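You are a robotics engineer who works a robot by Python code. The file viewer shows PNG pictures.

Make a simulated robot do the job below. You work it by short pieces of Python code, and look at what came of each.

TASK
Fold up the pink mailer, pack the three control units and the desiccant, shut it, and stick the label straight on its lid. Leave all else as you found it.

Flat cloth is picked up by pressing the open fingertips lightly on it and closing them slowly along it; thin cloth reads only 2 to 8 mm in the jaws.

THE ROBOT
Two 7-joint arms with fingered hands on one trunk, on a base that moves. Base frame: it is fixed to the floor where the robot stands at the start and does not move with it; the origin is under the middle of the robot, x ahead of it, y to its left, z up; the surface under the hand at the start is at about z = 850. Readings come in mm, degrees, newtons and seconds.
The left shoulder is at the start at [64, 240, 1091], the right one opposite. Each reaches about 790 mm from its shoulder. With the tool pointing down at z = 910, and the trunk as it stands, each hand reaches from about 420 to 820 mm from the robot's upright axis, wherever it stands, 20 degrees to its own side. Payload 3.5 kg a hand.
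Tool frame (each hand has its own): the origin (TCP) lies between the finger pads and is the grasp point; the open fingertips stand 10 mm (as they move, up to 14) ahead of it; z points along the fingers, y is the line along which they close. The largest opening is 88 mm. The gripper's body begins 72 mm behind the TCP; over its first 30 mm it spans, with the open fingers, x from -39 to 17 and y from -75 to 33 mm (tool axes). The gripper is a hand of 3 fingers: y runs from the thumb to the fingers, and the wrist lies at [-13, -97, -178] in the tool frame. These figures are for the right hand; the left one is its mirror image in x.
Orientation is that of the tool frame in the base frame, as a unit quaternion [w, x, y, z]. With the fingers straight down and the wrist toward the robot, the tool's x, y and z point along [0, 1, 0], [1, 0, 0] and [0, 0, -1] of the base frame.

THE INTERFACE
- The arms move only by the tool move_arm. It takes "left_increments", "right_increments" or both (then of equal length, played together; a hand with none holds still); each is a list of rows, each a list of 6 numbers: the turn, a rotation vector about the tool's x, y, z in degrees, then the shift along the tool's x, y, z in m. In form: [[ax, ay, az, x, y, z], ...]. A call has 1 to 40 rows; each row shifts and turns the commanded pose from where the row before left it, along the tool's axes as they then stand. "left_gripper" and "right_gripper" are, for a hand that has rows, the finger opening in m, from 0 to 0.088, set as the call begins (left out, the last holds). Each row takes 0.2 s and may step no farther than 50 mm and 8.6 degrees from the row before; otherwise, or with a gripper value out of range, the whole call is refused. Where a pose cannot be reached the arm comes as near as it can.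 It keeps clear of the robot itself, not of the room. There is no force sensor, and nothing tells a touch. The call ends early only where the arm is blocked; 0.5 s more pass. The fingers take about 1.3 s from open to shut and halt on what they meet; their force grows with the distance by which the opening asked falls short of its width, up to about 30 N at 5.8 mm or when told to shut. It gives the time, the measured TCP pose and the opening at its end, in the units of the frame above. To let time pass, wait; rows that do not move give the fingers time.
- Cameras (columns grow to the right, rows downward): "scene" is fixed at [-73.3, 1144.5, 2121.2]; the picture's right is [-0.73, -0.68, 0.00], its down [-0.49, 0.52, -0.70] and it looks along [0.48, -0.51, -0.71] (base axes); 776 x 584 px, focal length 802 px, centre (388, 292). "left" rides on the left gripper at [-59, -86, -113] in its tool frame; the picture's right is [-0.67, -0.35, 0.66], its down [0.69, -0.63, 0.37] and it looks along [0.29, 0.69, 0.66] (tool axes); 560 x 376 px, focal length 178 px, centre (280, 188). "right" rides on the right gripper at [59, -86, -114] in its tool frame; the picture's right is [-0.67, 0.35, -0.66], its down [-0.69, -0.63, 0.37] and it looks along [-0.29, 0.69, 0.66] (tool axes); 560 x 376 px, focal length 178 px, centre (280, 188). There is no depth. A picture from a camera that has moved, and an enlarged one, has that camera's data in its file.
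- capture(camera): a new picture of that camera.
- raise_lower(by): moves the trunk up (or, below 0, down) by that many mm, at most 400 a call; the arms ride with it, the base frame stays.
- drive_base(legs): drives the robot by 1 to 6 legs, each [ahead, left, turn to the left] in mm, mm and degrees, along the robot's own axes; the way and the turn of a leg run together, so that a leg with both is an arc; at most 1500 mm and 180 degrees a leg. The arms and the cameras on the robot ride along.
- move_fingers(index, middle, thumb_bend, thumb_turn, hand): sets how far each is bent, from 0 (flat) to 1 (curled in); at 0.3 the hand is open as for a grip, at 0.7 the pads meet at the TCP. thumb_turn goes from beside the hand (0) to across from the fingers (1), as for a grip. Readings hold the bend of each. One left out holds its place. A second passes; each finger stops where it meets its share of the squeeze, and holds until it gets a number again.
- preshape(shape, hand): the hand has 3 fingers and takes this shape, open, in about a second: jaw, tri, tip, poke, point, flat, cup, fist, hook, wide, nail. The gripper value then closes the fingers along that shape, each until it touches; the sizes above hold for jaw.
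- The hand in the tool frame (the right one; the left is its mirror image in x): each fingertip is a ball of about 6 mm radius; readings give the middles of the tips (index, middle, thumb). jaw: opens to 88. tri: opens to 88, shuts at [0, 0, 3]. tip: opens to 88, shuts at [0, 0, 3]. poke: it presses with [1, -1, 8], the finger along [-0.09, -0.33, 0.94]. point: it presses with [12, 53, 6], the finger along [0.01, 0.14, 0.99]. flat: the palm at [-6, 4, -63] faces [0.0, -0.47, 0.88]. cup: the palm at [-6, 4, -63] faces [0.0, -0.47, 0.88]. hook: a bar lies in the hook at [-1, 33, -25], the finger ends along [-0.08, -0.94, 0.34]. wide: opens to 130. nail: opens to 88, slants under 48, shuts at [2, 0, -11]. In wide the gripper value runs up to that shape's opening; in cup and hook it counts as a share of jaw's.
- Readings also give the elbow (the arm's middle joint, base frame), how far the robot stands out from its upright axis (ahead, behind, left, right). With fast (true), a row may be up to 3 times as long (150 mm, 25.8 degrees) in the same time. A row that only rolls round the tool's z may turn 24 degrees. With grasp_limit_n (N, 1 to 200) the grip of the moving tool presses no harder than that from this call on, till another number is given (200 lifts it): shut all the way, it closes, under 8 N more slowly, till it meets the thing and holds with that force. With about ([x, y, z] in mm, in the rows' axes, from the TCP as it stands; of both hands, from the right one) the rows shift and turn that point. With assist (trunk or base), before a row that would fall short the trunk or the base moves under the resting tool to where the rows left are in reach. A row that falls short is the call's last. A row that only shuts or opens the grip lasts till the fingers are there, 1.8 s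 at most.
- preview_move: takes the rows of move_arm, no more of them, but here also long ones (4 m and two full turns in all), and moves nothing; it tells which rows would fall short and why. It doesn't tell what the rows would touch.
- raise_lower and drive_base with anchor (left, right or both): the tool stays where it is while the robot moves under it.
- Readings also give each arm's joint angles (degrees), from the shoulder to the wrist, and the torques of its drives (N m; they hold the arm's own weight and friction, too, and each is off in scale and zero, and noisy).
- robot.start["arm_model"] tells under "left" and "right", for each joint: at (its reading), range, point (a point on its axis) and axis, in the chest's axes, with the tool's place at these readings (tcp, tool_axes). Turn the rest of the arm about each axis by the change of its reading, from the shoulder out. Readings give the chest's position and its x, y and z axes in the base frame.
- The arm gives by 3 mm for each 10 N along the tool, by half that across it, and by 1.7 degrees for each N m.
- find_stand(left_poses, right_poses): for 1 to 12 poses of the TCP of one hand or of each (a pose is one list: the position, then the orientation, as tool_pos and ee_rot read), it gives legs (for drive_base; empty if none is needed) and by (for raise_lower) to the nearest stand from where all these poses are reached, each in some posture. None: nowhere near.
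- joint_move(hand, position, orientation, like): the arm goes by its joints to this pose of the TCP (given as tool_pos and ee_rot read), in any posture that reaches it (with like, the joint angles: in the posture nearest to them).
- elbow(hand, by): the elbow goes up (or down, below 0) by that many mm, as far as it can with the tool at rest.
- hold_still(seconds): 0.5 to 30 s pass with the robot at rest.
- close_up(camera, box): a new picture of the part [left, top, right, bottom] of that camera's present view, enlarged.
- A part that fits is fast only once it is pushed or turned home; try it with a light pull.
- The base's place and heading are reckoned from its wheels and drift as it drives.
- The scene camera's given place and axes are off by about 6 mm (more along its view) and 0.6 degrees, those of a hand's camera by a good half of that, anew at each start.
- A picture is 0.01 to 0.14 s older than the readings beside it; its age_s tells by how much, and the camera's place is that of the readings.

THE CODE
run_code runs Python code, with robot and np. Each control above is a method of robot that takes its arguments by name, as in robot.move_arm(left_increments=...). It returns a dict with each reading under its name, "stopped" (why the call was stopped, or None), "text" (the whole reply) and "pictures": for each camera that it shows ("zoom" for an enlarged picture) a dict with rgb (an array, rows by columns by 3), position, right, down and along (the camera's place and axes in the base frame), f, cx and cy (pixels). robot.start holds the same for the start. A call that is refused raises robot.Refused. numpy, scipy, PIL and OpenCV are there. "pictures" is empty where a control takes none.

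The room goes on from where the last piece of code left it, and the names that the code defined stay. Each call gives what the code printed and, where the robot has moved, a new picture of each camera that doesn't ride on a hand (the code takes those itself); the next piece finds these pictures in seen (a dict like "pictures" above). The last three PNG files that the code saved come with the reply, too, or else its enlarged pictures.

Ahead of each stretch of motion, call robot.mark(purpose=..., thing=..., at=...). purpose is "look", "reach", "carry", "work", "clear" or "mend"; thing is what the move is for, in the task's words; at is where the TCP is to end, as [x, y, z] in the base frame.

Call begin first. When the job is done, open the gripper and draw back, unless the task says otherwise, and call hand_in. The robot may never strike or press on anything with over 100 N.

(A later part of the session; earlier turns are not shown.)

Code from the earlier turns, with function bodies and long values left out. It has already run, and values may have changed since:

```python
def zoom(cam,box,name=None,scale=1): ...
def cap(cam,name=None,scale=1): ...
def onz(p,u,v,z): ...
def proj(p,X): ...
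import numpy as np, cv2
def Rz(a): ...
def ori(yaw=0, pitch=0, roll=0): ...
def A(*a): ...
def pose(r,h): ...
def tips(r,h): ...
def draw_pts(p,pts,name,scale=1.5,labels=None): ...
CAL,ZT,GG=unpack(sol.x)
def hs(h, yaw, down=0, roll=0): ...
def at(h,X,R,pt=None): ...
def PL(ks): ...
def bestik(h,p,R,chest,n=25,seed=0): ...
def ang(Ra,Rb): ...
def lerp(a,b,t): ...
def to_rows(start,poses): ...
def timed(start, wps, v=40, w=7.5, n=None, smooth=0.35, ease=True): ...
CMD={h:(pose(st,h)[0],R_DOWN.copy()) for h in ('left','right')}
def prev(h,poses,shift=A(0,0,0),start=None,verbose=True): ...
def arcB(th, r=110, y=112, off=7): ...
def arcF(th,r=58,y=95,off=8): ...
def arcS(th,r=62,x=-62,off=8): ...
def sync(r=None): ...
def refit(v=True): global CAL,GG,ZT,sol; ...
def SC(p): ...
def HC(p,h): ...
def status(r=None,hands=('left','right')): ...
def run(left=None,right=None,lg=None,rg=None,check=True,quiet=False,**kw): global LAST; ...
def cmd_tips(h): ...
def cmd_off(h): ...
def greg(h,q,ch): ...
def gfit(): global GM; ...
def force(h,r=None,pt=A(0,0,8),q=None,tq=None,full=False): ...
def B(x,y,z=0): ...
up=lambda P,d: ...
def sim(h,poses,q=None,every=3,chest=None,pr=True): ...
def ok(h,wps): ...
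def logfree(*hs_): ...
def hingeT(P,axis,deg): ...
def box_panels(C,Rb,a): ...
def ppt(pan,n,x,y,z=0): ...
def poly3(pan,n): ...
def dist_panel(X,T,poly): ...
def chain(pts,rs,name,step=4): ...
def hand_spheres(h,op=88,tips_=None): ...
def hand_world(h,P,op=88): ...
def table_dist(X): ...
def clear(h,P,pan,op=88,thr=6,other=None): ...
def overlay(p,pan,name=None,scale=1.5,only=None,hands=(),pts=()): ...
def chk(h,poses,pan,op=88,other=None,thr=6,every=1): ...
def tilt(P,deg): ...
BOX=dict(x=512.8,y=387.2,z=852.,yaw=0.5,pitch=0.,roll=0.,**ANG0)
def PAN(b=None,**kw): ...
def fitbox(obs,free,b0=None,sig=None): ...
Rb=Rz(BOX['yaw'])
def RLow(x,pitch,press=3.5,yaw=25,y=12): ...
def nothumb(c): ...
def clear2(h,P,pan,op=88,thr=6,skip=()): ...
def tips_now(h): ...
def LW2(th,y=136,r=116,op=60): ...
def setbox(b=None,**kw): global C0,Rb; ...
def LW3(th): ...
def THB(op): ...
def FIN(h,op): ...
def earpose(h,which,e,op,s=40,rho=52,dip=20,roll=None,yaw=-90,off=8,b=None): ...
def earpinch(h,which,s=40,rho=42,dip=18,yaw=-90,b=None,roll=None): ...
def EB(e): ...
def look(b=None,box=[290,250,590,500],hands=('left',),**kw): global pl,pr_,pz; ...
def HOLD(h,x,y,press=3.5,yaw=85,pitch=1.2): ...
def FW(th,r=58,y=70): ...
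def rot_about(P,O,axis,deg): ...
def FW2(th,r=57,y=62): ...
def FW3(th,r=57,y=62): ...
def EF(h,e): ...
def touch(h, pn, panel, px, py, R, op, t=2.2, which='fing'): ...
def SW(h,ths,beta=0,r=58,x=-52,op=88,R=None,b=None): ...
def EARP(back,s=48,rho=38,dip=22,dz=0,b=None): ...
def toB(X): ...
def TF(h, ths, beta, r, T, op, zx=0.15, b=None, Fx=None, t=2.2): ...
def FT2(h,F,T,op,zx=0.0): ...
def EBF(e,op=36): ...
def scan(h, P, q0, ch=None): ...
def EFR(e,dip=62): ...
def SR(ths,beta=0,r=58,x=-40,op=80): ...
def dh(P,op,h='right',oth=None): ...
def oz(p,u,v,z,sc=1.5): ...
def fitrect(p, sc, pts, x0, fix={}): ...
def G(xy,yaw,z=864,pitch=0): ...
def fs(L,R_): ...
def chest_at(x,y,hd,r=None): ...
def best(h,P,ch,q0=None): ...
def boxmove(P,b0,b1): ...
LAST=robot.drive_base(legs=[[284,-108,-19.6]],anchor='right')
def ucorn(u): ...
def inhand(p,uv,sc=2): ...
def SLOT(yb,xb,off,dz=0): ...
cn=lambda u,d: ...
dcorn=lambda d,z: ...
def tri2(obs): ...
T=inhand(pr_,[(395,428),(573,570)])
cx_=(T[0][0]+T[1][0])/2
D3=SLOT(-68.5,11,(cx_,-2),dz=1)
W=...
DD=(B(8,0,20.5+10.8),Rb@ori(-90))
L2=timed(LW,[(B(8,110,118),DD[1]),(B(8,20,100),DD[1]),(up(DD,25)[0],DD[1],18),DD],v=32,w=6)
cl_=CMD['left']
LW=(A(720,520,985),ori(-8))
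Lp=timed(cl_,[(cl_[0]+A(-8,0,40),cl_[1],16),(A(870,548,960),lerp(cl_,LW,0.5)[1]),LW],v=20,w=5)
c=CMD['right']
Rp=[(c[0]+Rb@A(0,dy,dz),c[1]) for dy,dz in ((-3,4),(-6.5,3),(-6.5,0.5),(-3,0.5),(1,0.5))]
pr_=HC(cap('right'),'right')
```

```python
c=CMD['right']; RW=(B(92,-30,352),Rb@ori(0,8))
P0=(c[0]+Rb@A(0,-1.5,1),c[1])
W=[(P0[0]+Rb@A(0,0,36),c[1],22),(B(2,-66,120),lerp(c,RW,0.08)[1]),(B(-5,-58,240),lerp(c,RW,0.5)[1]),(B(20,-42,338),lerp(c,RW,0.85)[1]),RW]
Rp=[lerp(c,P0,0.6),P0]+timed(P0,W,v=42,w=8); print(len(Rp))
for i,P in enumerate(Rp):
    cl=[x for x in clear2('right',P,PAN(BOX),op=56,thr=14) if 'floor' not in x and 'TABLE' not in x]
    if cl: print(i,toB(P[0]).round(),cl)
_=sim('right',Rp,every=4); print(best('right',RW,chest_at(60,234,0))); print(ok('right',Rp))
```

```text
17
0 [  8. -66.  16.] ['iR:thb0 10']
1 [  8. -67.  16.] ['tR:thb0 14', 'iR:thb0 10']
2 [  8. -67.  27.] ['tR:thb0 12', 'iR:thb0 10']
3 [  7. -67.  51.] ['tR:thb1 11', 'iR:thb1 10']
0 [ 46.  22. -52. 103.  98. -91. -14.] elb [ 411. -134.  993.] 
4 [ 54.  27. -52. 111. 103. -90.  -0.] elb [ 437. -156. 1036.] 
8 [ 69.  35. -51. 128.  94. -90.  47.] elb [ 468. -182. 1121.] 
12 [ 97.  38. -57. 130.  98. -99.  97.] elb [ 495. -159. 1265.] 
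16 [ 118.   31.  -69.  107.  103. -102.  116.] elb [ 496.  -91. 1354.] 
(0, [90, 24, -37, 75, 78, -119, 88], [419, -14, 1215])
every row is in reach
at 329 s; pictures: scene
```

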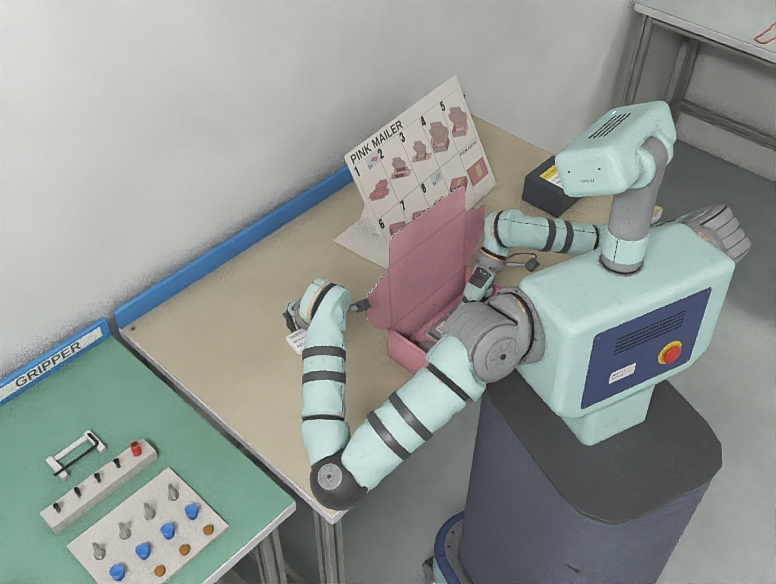

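```python
print(len(Rp))
for P in Rp[::2]:
    print(np.round(toB(P[0]),1))
print(status.__doc__)
import inspect
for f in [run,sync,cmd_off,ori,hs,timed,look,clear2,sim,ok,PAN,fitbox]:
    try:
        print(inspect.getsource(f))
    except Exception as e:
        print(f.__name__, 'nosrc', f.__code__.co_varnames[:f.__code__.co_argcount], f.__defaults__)
print(BOX)
```

```text
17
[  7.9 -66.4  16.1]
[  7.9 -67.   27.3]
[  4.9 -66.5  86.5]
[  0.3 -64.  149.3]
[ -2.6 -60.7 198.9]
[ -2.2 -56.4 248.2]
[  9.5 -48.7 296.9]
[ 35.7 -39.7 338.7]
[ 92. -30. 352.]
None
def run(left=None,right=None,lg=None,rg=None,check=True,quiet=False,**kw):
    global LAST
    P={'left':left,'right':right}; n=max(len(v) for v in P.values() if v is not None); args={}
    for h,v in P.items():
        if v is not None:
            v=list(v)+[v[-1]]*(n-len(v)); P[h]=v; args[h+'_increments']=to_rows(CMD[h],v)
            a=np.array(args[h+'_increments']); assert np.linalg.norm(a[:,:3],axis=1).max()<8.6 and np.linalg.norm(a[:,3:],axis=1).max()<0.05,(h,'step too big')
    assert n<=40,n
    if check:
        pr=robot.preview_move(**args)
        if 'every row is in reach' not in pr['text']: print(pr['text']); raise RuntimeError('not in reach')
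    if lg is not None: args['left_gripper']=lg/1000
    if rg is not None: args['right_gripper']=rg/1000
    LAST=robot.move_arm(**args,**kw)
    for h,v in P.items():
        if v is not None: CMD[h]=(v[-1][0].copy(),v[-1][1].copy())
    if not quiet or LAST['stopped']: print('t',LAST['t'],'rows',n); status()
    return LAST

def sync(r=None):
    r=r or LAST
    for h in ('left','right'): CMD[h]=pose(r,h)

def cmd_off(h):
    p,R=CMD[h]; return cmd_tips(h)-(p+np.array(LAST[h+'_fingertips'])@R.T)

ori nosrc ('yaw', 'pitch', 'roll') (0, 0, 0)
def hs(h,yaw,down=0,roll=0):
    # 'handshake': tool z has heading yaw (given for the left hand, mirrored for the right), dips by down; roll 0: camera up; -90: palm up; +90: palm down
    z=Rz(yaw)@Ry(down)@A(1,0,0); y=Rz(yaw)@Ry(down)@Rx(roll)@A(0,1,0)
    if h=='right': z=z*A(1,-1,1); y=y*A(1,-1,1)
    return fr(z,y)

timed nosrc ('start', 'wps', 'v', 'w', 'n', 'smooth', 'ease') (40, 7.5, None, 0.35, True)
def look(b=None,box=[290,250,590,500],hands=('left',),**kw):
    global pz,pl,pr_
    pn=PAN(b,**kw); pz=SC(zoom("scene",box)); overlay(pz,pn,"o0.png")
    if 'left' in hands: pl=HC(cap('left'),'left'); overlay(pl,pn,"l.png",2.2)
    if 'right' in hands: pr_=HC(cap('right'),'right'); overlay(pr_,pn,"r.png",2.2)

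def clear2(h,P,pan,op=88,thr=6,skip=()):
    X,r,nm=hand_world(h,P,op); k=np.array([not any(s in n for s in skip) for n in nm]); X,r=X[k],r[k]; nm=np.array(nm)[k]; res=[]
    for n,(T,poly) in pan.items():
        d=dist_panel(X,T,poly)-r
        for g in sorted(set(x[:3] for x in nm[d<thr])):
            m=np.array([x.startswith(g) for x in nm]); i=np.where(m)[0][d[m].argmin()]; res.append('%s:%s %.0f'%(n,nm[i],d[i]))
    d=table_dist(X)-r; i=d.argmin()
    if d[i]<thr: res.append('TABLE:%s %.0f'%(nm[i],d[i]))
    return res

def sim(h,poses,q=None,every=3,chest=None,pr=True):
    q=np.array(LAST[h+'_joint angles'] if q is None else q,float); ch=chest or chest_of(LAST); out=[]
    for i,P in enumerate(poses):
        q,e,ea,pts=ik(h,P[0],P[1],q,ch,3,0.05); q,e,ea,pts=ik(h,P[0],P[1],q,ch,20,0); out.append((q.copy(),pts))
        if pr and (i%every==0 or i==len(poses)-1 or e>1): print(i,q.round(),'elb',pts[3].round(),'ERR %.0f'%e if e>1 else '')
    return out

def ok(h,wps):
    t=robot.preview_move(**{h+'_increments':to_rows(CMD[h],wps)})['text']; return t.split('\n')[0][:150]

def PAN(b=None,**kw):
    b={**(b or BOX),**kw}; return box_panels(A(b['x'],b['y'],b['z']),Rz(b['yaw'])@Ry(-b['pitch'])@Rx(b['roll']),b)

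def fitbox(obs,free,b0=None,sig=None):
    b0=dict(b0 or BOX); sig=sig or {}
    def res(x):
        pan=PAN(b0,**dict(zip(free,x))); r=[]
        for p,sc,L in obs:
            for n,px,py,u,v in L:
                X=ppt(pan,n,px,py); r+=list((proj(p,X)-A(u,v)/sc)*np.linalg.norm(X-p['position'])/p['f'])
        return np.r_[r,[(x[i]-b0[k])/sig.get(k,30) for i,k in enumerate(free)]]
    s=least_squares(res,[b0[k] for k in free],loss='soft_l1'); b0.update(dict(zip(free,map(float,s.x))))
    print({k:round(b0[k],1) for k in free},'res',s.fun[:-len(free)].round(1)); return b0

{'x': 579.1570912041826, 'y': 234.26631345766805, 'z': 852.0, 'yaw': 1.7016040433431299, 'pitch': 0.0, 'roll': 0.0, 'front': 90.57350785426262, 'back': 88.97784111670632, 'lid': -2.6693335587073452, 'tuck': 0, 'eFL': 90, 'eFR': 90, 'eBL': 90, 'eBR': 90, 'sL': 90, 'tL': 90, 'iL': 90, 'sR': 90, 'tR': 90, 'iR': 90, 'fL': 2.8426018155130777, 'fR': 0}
at 329 s; pictures: none, as the robot has not moved
```

```python
robot.mark(purpose='clear',thing='third control unit',at=[float(v) for v in Rp[-1][0]])
run(right=Rp,rg=56)
pl=HC(cap('left'),'left'); pr_=HC(cap('right'),'right')
from PIL import Image
Image.fromarray(pr_['rgb']).resize((1120,752),Image.LANCZOS).save('r.png')
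Image.fromarray(pl['rgb']).resize((1120,752),Image.LANCZOS).save('l.png')
print(LAST['text'])
```

```text
t 332.5 rows 17
left pos [720.  521.2 985.6] err [0.  1.2 0.6] rot [-0.3 -0.1 -0.1] open 37.3 q [ -14.   58.   26.  136.   82. -101.   65.] elb [ 417.  716. 1053.]
right pos [ 672.3  206.3 1204.3] err [ 0.3 -0.7  0.3] rot [-0.2  0.1  0.2] open 56.8 q [ 110.   28.  -60.  108.  104. -115.  119.] elb [ 516.  -92. 1315.]
t: 332.5
left_tool_pos: [720.0, 521.2, 985.6]
left_ee_rot: [0.003, 0.755, 0.655, -0.001]
left_opening: 37.3
left_shape: jaw
left_bend: [0.53, 0.52, 0.55, 1.0]
left_fingertips: [[-4.9, 25.2, 3.6], [9.9, 26.8, 4.2], [-0.1, -27.1, 2.5]]
left_joint angles: [-13.6, 58.2, 26.3, 136.5, 82.0, -100.8, 64.9]
left_joint torques: [2.23, 8.74, 4.34, 1.48, -0.19, 0.19, 0.02]
left_elbow: [417.2, 715.7, 1053.0]
right_tool_pos: [672.3, 206.3, 1204.3]
right_ee_rot: [0.049, 0.693, 0.717, 0.048]
right_opening: 56.8
right_shape: jaw
right_bend: [0.45, 0.45, 0.44, 0.99]
right_fingertips: [[5.3, 33.8, 4.3], [-9.2, 34.6, 2.3], [0.0, -35.3, 2.8]]
right_joint angles: [109.7, 28.1, -60.1, 108.3, 104.0, -114.6, 119.4]
right_joint torques: [11.31, 4.68, 6.21, -2.01, -0.52, -0.22, 0.12]
right_elbow: [515.8, -91.5, 1315.2]
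right joints allow a turn about the tool's z of: [70.0, -130.0]
trunk travel left (down, up): [-276.0, 179.0]
robot x, y, heading: [261.7, 238.8, -18.7]
stands out: [454.0, 264.0, 580.0, 306.0]
chest position: [261.4, 239.8, 1199.5]
chest axes: [[0.9424, -0.3228, -0.0873], [0.3239, 0.9461, -0.0019], [0.0832, -0.0265, 0.9962]]
at 332 s; pictures: scene, r.png, l.png
```

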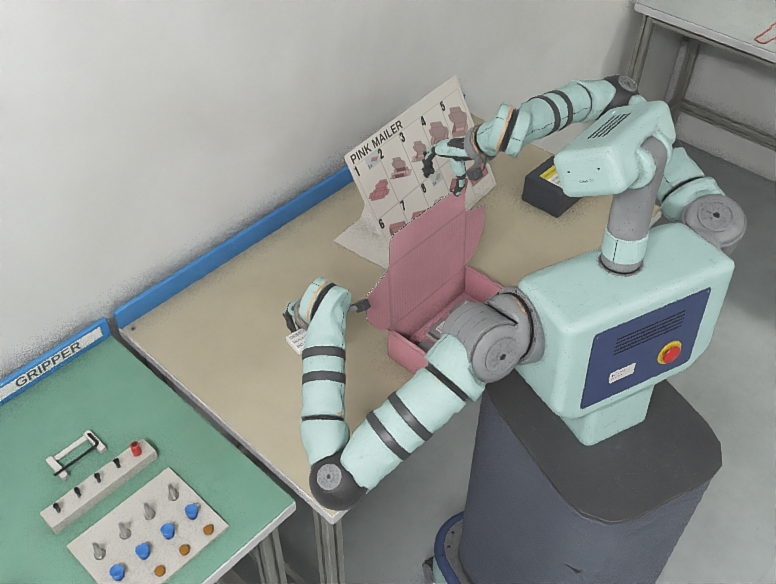

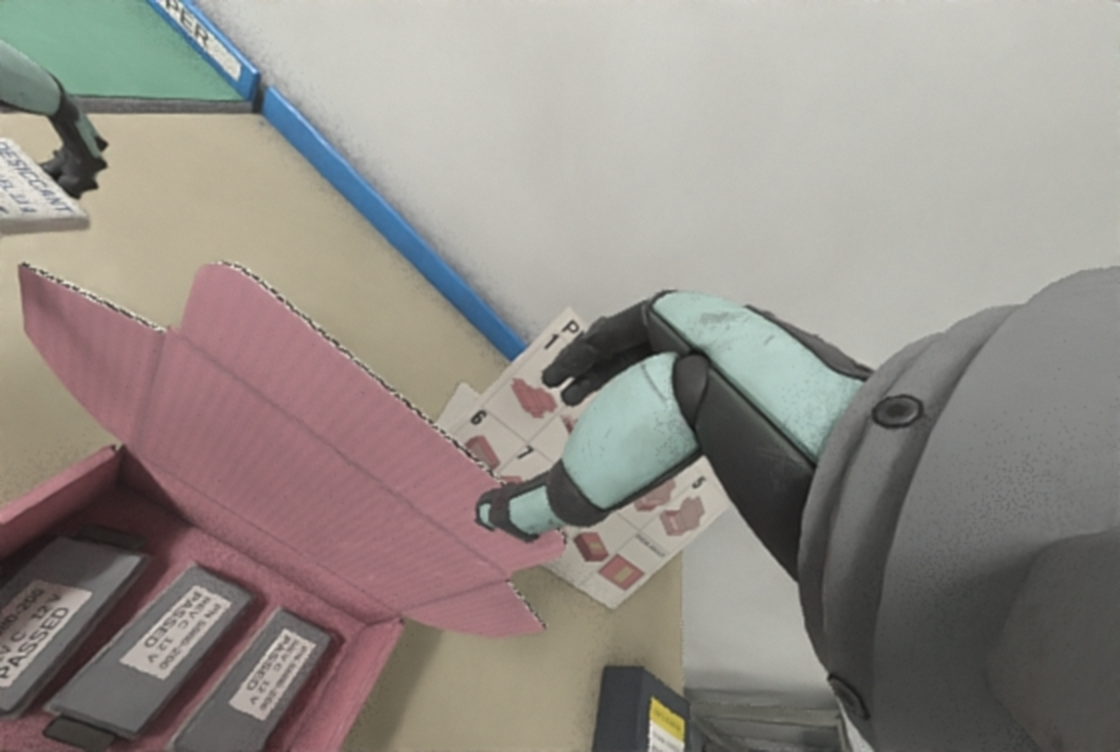

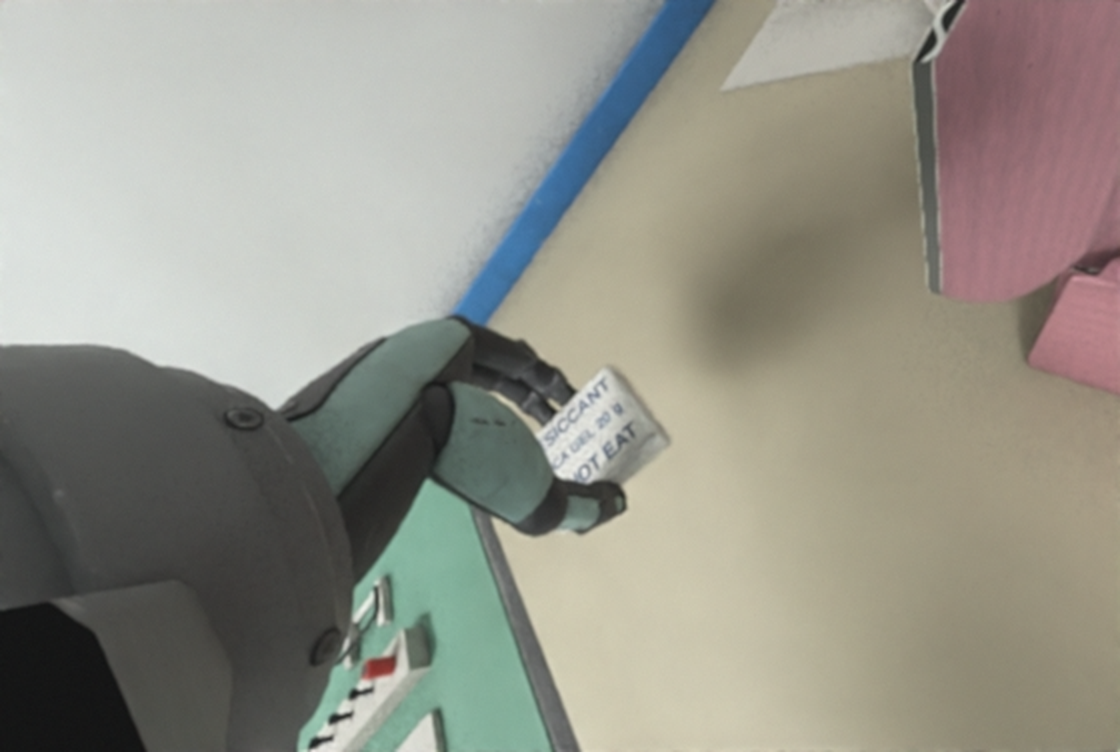

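```python
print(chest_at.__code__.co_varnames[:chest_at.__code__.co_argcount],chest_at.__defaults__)
qL=np.array(LAST['left_joint angles']); qR=np.array(LAST['right_joint angles'])
for s in np.linspace(0,1,6):
    ch=chest_at(261.7+(60-261.7)*s,238.8+(234-238.8)*s,-18.7*(1-s))
    o=sim('left',[CMD['left']],q=qL,chest=ch); qL=o[-1][0]
    o=sim('right',[CMD['right']],q=qR,chest=ch); qR=o[-1][0]
print(ch)
```

```text
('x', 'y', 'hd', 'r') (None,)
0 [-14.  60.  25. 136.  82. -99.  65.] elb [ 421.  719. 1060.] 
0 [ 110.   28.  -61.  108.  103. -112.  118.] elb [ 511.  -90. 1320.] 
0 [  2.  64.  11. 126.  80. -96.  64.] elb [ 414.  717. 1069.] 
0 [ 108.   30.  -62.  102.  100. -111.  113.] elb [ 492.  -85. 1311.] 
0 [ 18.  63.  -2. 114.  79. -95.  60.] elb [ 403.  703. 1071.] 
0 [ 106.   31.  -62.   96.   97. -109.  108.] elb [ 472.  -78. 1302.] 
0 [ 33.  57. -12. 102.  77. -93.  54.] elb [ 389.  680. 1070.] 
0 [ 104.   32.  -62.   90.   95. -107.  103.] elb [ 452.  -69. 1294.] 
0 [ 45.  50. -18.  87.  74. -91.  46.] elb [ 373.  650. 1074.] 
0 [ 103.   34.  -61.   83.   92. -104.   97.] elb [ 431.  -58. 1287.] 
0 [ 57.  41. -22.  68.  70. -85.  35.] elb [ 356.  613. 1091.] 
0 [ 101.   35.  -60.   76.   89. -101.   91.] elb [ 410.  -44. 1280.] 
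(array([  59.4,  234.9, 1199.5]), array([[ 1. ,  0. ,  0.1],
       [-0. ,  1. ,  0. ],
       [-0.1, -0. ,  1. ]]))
at 332 s; pictures: none, as the robot has not moved
```

```python
d=A(60-261.7,234-238.8,0); hm=-18.7/2
dl=Rz(-hm)@d; k=np.radians(18.7/2)/np.sin(np.radians(18.7/2))
print(dl*k)
robot.mark(purpose='carry',thing='desiccant',at=[float(v) for v in CMD['left'][0]])
LAST=robot.drive_base(legs=[[float(dl[0]*k),float(dl[1]*k),18.7]],anchor='both')
print(LAST['stopped'],LAST['robot x, y, heading']); sync(); status()
print(cmd_off('left').round(1),cmd_off('right').round(1))
```

```text
[-199.1  -37.7    0. ]
None [54.3, 233.9, 0.0]
left pos [717.  521.5 983.6] err [0. 0. 0.] rot [0. 0. 0.] open 37.3 q [ 56.  39. -18.  70.  69. -88.  35.] elb [ 351.  611. 1082.]
right pos [ 667.3  207.2 1203.2] err [0. 0. 0.] rot [0. 0. 0.] open 56.8 q [  98.   34.  -55.   78.   88. -106.   92.] elb [ 405.  -44. 1269.]
[[-1.7 -1.4  1.1]
 [-2.6 -1.2  1.4]
 [-1.1 -1.2  1.8]] [[-1.2 -1.6  0.3]
 [-1.2 -1.1 -0.7]
 [-0.8 -1.1 -0.5]]
at 337 s; pictures: scene
```

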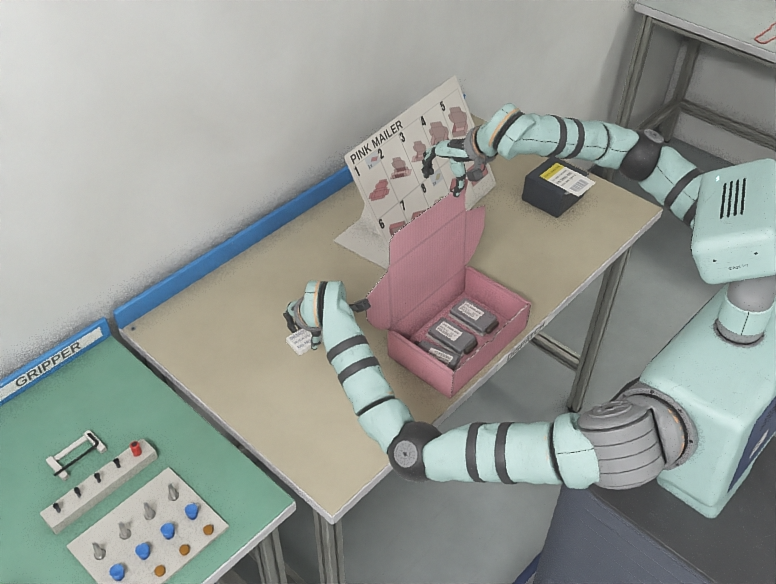

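```python
print(GG)
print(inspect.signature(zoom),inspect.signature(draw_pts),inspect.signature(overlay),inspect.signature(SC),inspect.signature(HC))
p1=SC(zoom('scene',[410,130,490,210]))
p2=SC(zoom('scene',[270,285,350,365]))
print(p1['rgb'].shape)
from PIL import ImageDraw
ims=[]
for p,h in((p1,'right'),(p2,'left')):
    im=Image.fromarray(p['rgb']).convert('RGB'); d=ImageDraw.Draw(im)
    T=tips(LAST,h)
    for X in T:
        u,v=proj(p,X); r=6*p['f']/np.linalg.norm(X-p['position']); d.ellipse([u-r,v-r,u+r,v+r],outline=(255,255,0))
        print(h,X.round(1),round(u),round(v),round(r,1))
    ims.append(im)
W=Image.new('RGB',(ims[0].width*2,ims[0].height)); W.paste(ims[0],(0,0)); W.paste(ims[1],(ims[0].width,0)); W.save('t.png')
look(BOX,box=[330,180,570,420],hands=('right',))
```

```text
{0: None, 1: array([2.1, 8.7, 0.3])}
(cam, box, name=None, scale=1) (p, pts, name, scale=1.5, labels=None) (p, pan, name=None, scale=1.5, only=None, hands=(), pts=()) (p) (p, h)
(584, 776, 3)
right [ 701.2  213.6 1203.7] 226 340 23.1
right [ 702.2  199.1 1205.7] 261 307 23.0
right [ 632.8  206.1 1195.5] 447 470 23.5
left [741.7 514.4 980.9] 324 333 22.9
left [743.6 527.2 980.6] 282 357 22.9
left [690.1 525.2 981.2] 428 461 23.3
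at 337 s; pictures: t.png, o0.png, r.png
```

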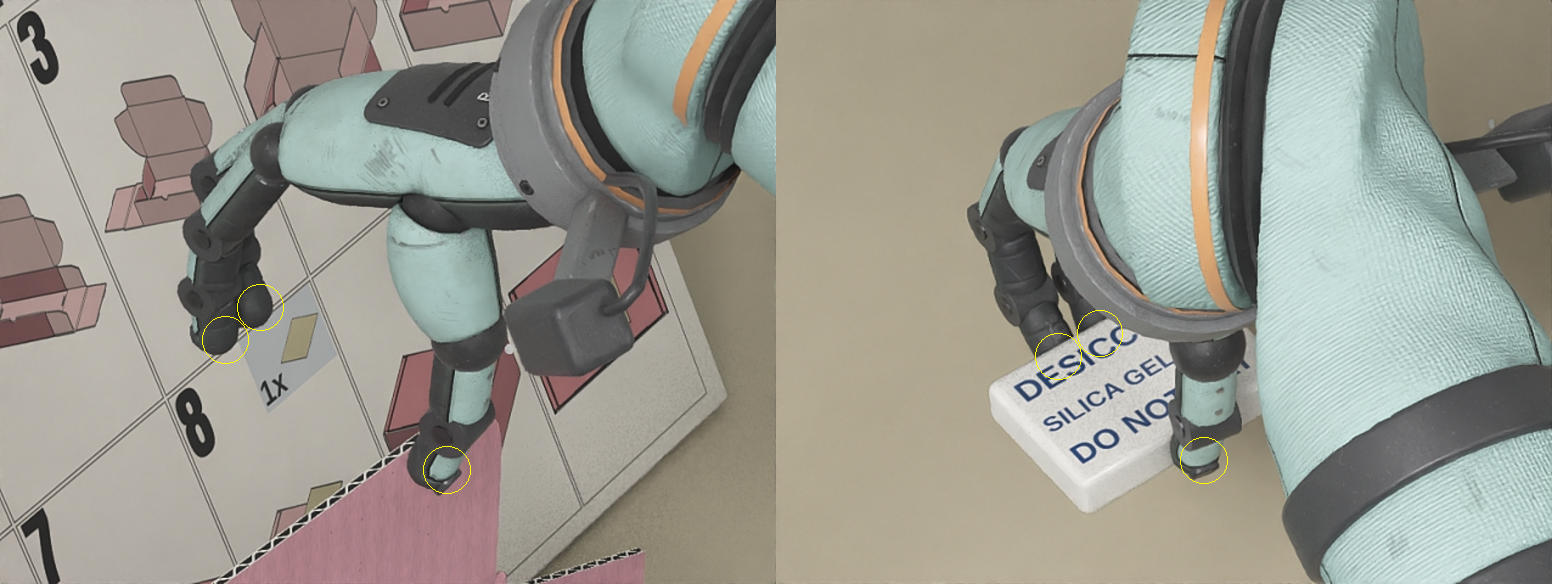

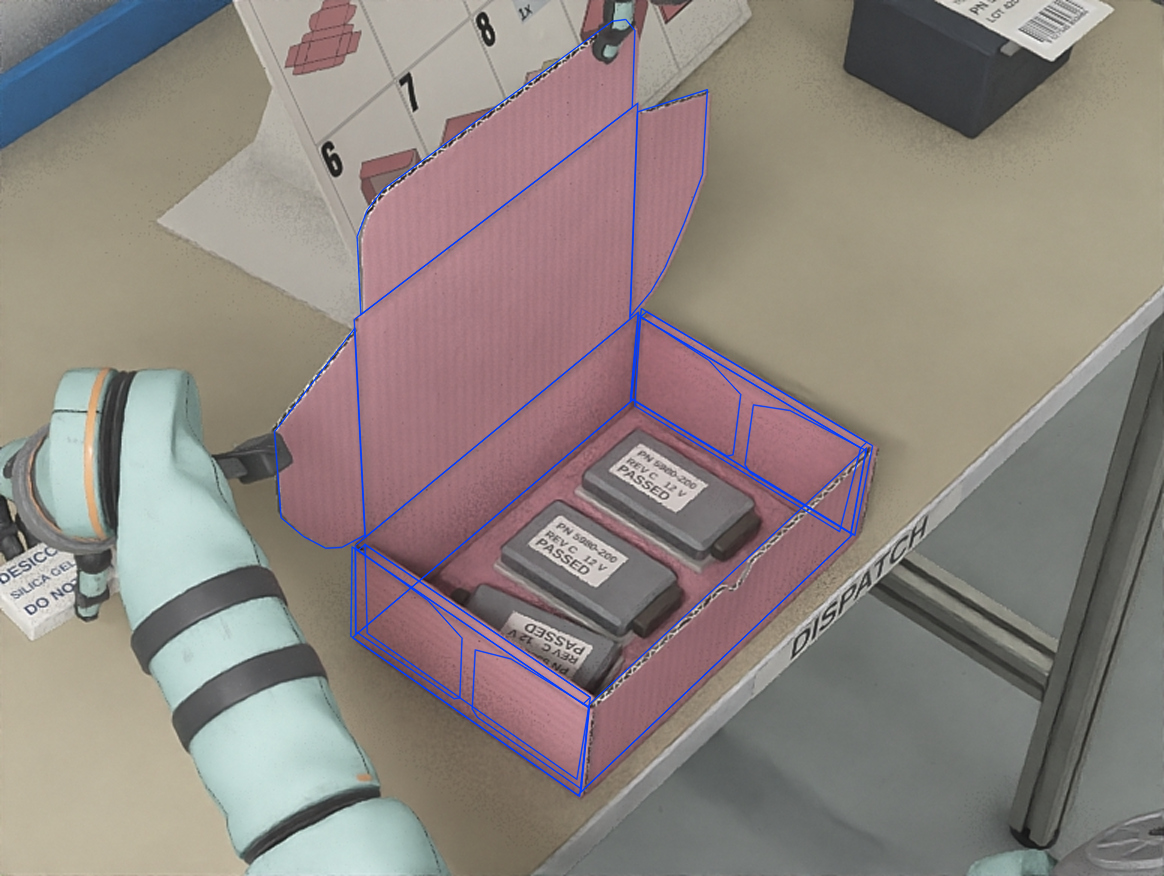

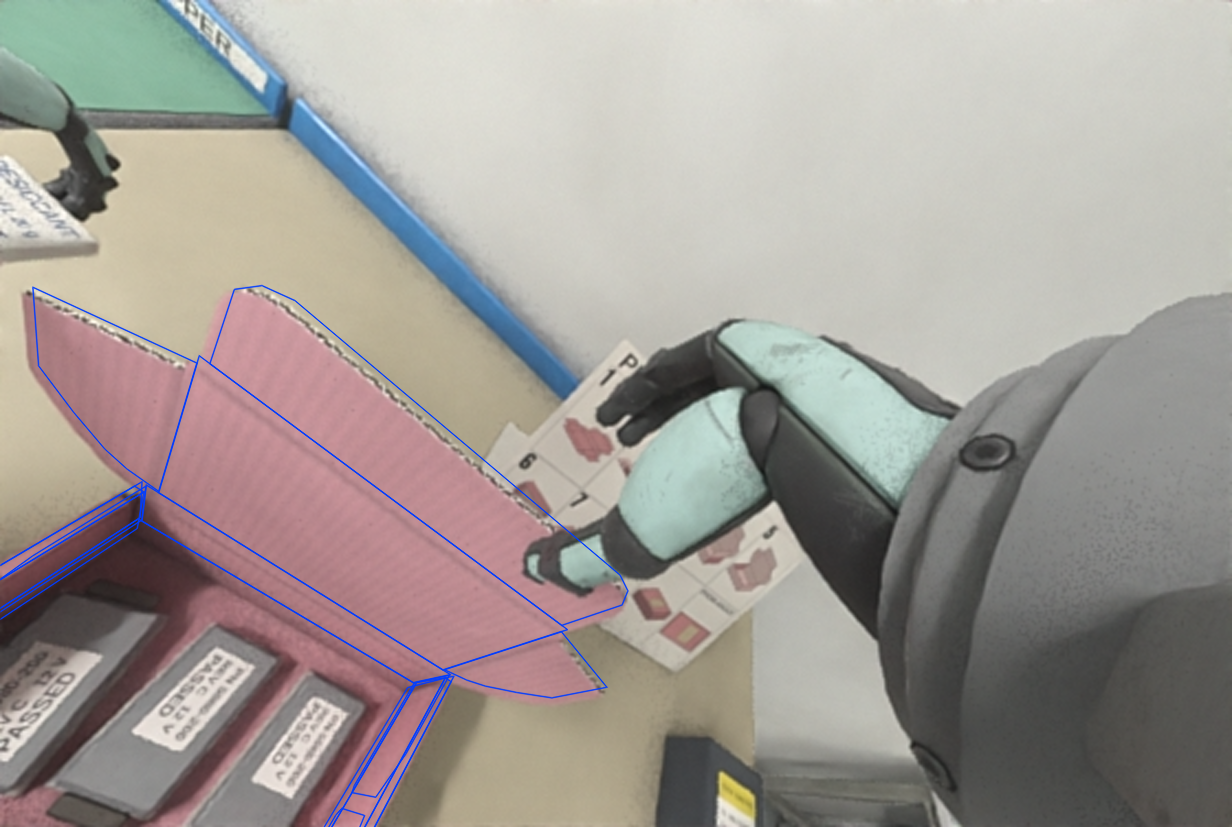

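```python
from scipy.optimize import least_squares
raw1=zoom('scene',[410,130,490,210]); raw2=zoom('scene',[270,285,350,365])
TR=tips(LAST,'right'); TL=tips(LAST,'left')
g0=GG[1].copy()
def rr(x):
    GG[1]=A(x[0],x[1],g0[2]); a=SC(raw1); b=SC(raw2)
    return np.r_[proj(a,TR[0])-A(214,333),proj(a,TR[1])-A(251,302),proj(a,TR[2])-A(435,466),proj(b,TL[2])-A(418,453)]
s=least_squares(rr,g0[:2]); print(s.x,s.fun.round(1)); GG[1]=A(*s.x,g0[2])
pz=SC(zoom('scene',[330,180,570,420])); pr_=HC(cap('right'),'right'); pl=HC(cap('left'),'left')
pan=PAN(BOX); print({k:np.round(v[1],1).tolist() for k,v in pan.items() if k in('lid','tuck','fL','fR','front','back')})
print(list(pan.keys()))
Image.fromarray(pz['rgb']).resize((1164,876),Image.LANCZOS).save('o0.png')
Image.fromarray(pr_['rgb']).resize((1232,827),Image.LANCZOS).save('r.png')
Image.fromarray(pl['rgb']).resize((1232,827),Image.LANCZOS).save('l.png')
```

```text
[-1.3  8.5] [ 0.8  1.4 -1.2 -0.3  0.3 -2.1  0.1  0.8]
{'front': [[-81.7, -125.3], [-81.7, 125.3], [-156.5, 125.3], [-156.5, -125.3]], 'back': [[81.7, -125.3], [81.7, 125.3], [156.5, 125.3], [156.5, -125.3]], 'lid': [[156.5, -117.3], [156.5, 117.3], [316.0, 117.3], [316.0, -117.3]], 'tuck': [[316.0, -112.3], [316.0, 112.3], [368.0, 112.3], [380.0, 104.0], [385.5, 92.0], [385.5, -92.0], [380.0, -104.0], [368.0, -112.3]], 'fL': [[158.5, 117.3], [165.0, 137.0], [175.0, 150.0], [198.0, 167.0], [225.0, 183.0], [287.0, 183.0], [310.0, 117.3]], 'fR': [[158.5, -117.3], [165.0, -137.0], [175.0, -150.0], [198.0, -167.0], [225.0, -183.0], [287.0, -183.0], [310.0, -117.3]]}
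['floor', 'front', 'back', 'lid', 'tuck', 'eFL', 'eBL', 'sL', 'tL', 'iL', 'fL', 'eFR', 'eBR', 'sR', 'tR', 'iR', 'fR']
at 337 s; pictures: o0.png, r.png, l.png
```

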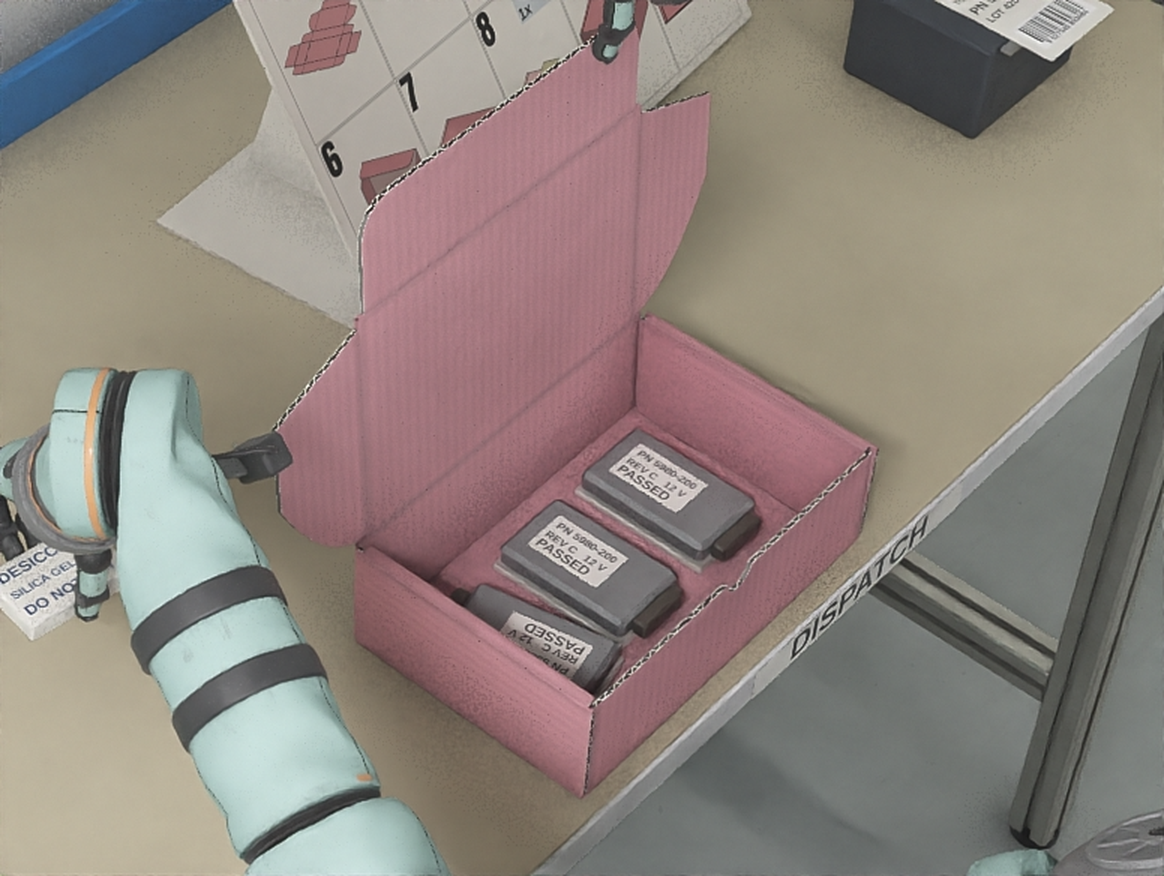

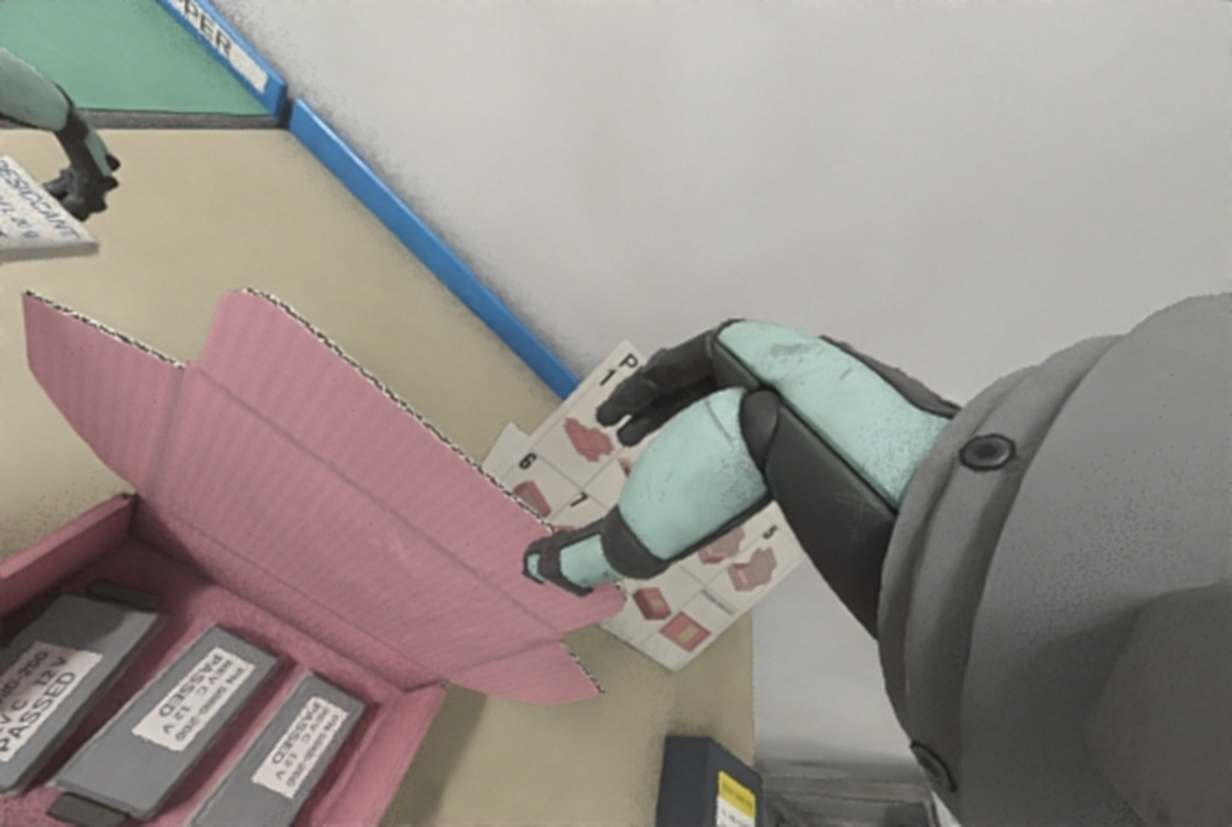

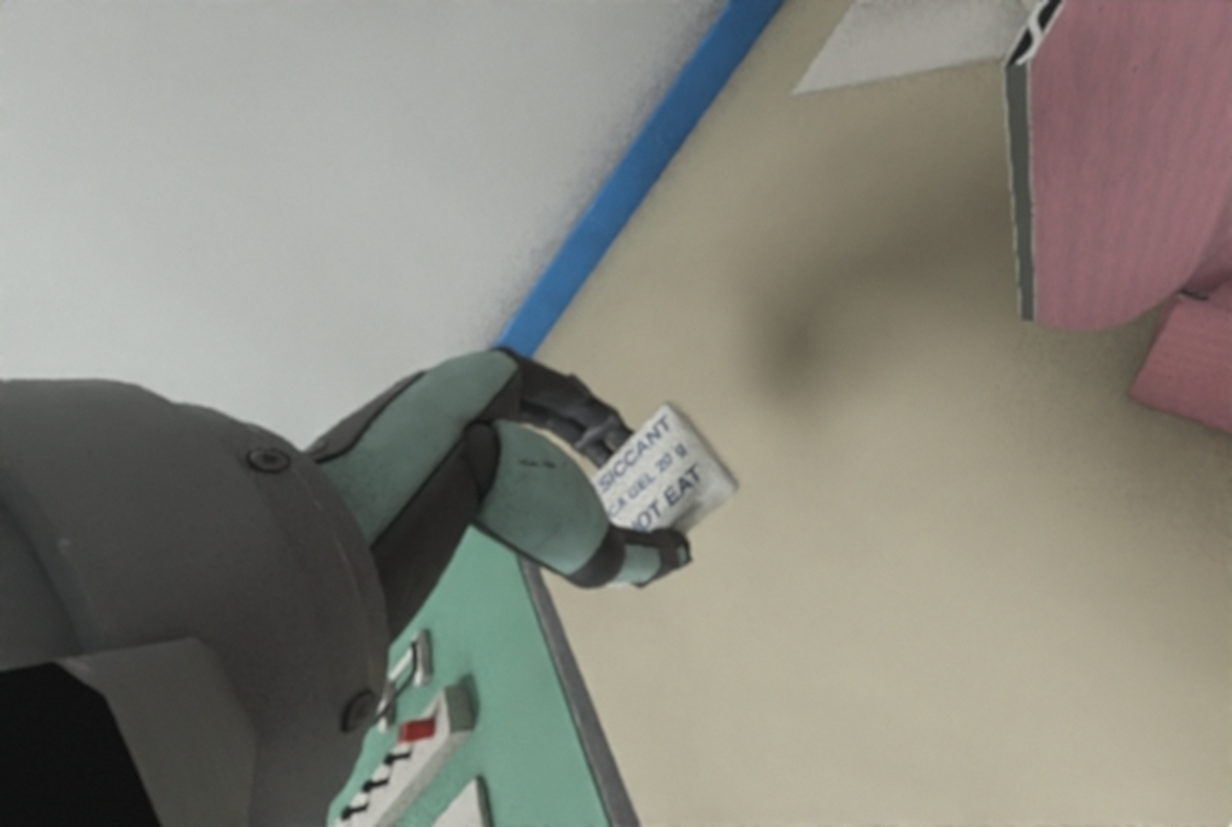

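```python
obs=[(pz,1.5,[('fR',310,-117.3,643,111),('fR',287,-183,708,94),('fL',287,183,277,427),('fL',310,117.3,354,330),('front',-156.5,125.3,592,706),('front',-156.5,-125.3,870,450),('front',-81.7,125.3,586,793),('back',156.5,125.3,360,547),('back',156.5,-125.3,645,317)]),
(pr_,2.2,[('fL',287,183,26,293),('fL',310,117.3,183,367),('fR',310,-117.3,562,642),('fR',287,-183,602,691),('back',156.5,125.3,130,495),('back',156.5,-125.3,444,685)]),
(pl,2.2,[('fL',287,183,1017,64),('fL',225,183,1027,320),('back',156.5,125.3,1192,295)])]
b=fitbox(obs,['x','y','yaw','back','lid','fL','fR'])
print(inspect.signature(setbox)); setbox(b); print(BOX)
look(BOX,box=[330,180,570,420],hands=('right',))
for (u,v) in [(556,501),(504,553),(641,617),(680,574),(638,428),(586,475),(708,541),(754,499)]:
    print(toB(onz(pz,u/1.5,v/1.5,852+21)).round(1))
```

```text
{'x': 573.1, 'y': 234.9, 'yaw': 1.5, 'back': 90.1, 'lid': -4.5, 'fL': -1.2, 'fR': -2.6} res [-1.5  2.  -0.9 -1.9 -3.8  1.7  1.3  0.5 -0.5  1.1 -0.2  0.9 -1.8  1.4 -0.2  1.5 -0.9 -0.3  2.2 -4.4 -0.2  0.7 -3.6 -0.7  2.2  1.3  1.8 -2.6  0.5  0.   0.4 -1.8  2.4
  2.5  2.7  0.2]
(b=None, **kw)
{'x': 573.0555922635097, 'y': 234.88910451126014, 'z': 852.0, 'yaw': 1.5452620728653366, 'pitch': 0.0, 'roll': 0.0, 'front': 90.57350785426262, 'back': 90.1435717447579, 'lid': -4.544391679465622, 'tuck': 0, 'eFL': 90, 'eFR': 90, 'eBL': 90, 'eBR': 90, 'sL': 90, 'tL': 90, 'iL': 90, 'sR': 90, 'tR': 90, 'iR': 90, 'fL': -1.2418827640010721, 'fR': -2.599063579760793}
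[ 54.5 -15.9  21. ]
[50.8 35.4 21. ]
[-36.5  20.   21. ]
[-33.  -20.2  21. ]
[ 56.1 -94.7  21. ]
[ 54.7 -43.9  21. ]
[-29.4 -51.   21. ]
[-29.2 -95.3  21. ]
at 337 s; pictures: o0.png, r.png
```

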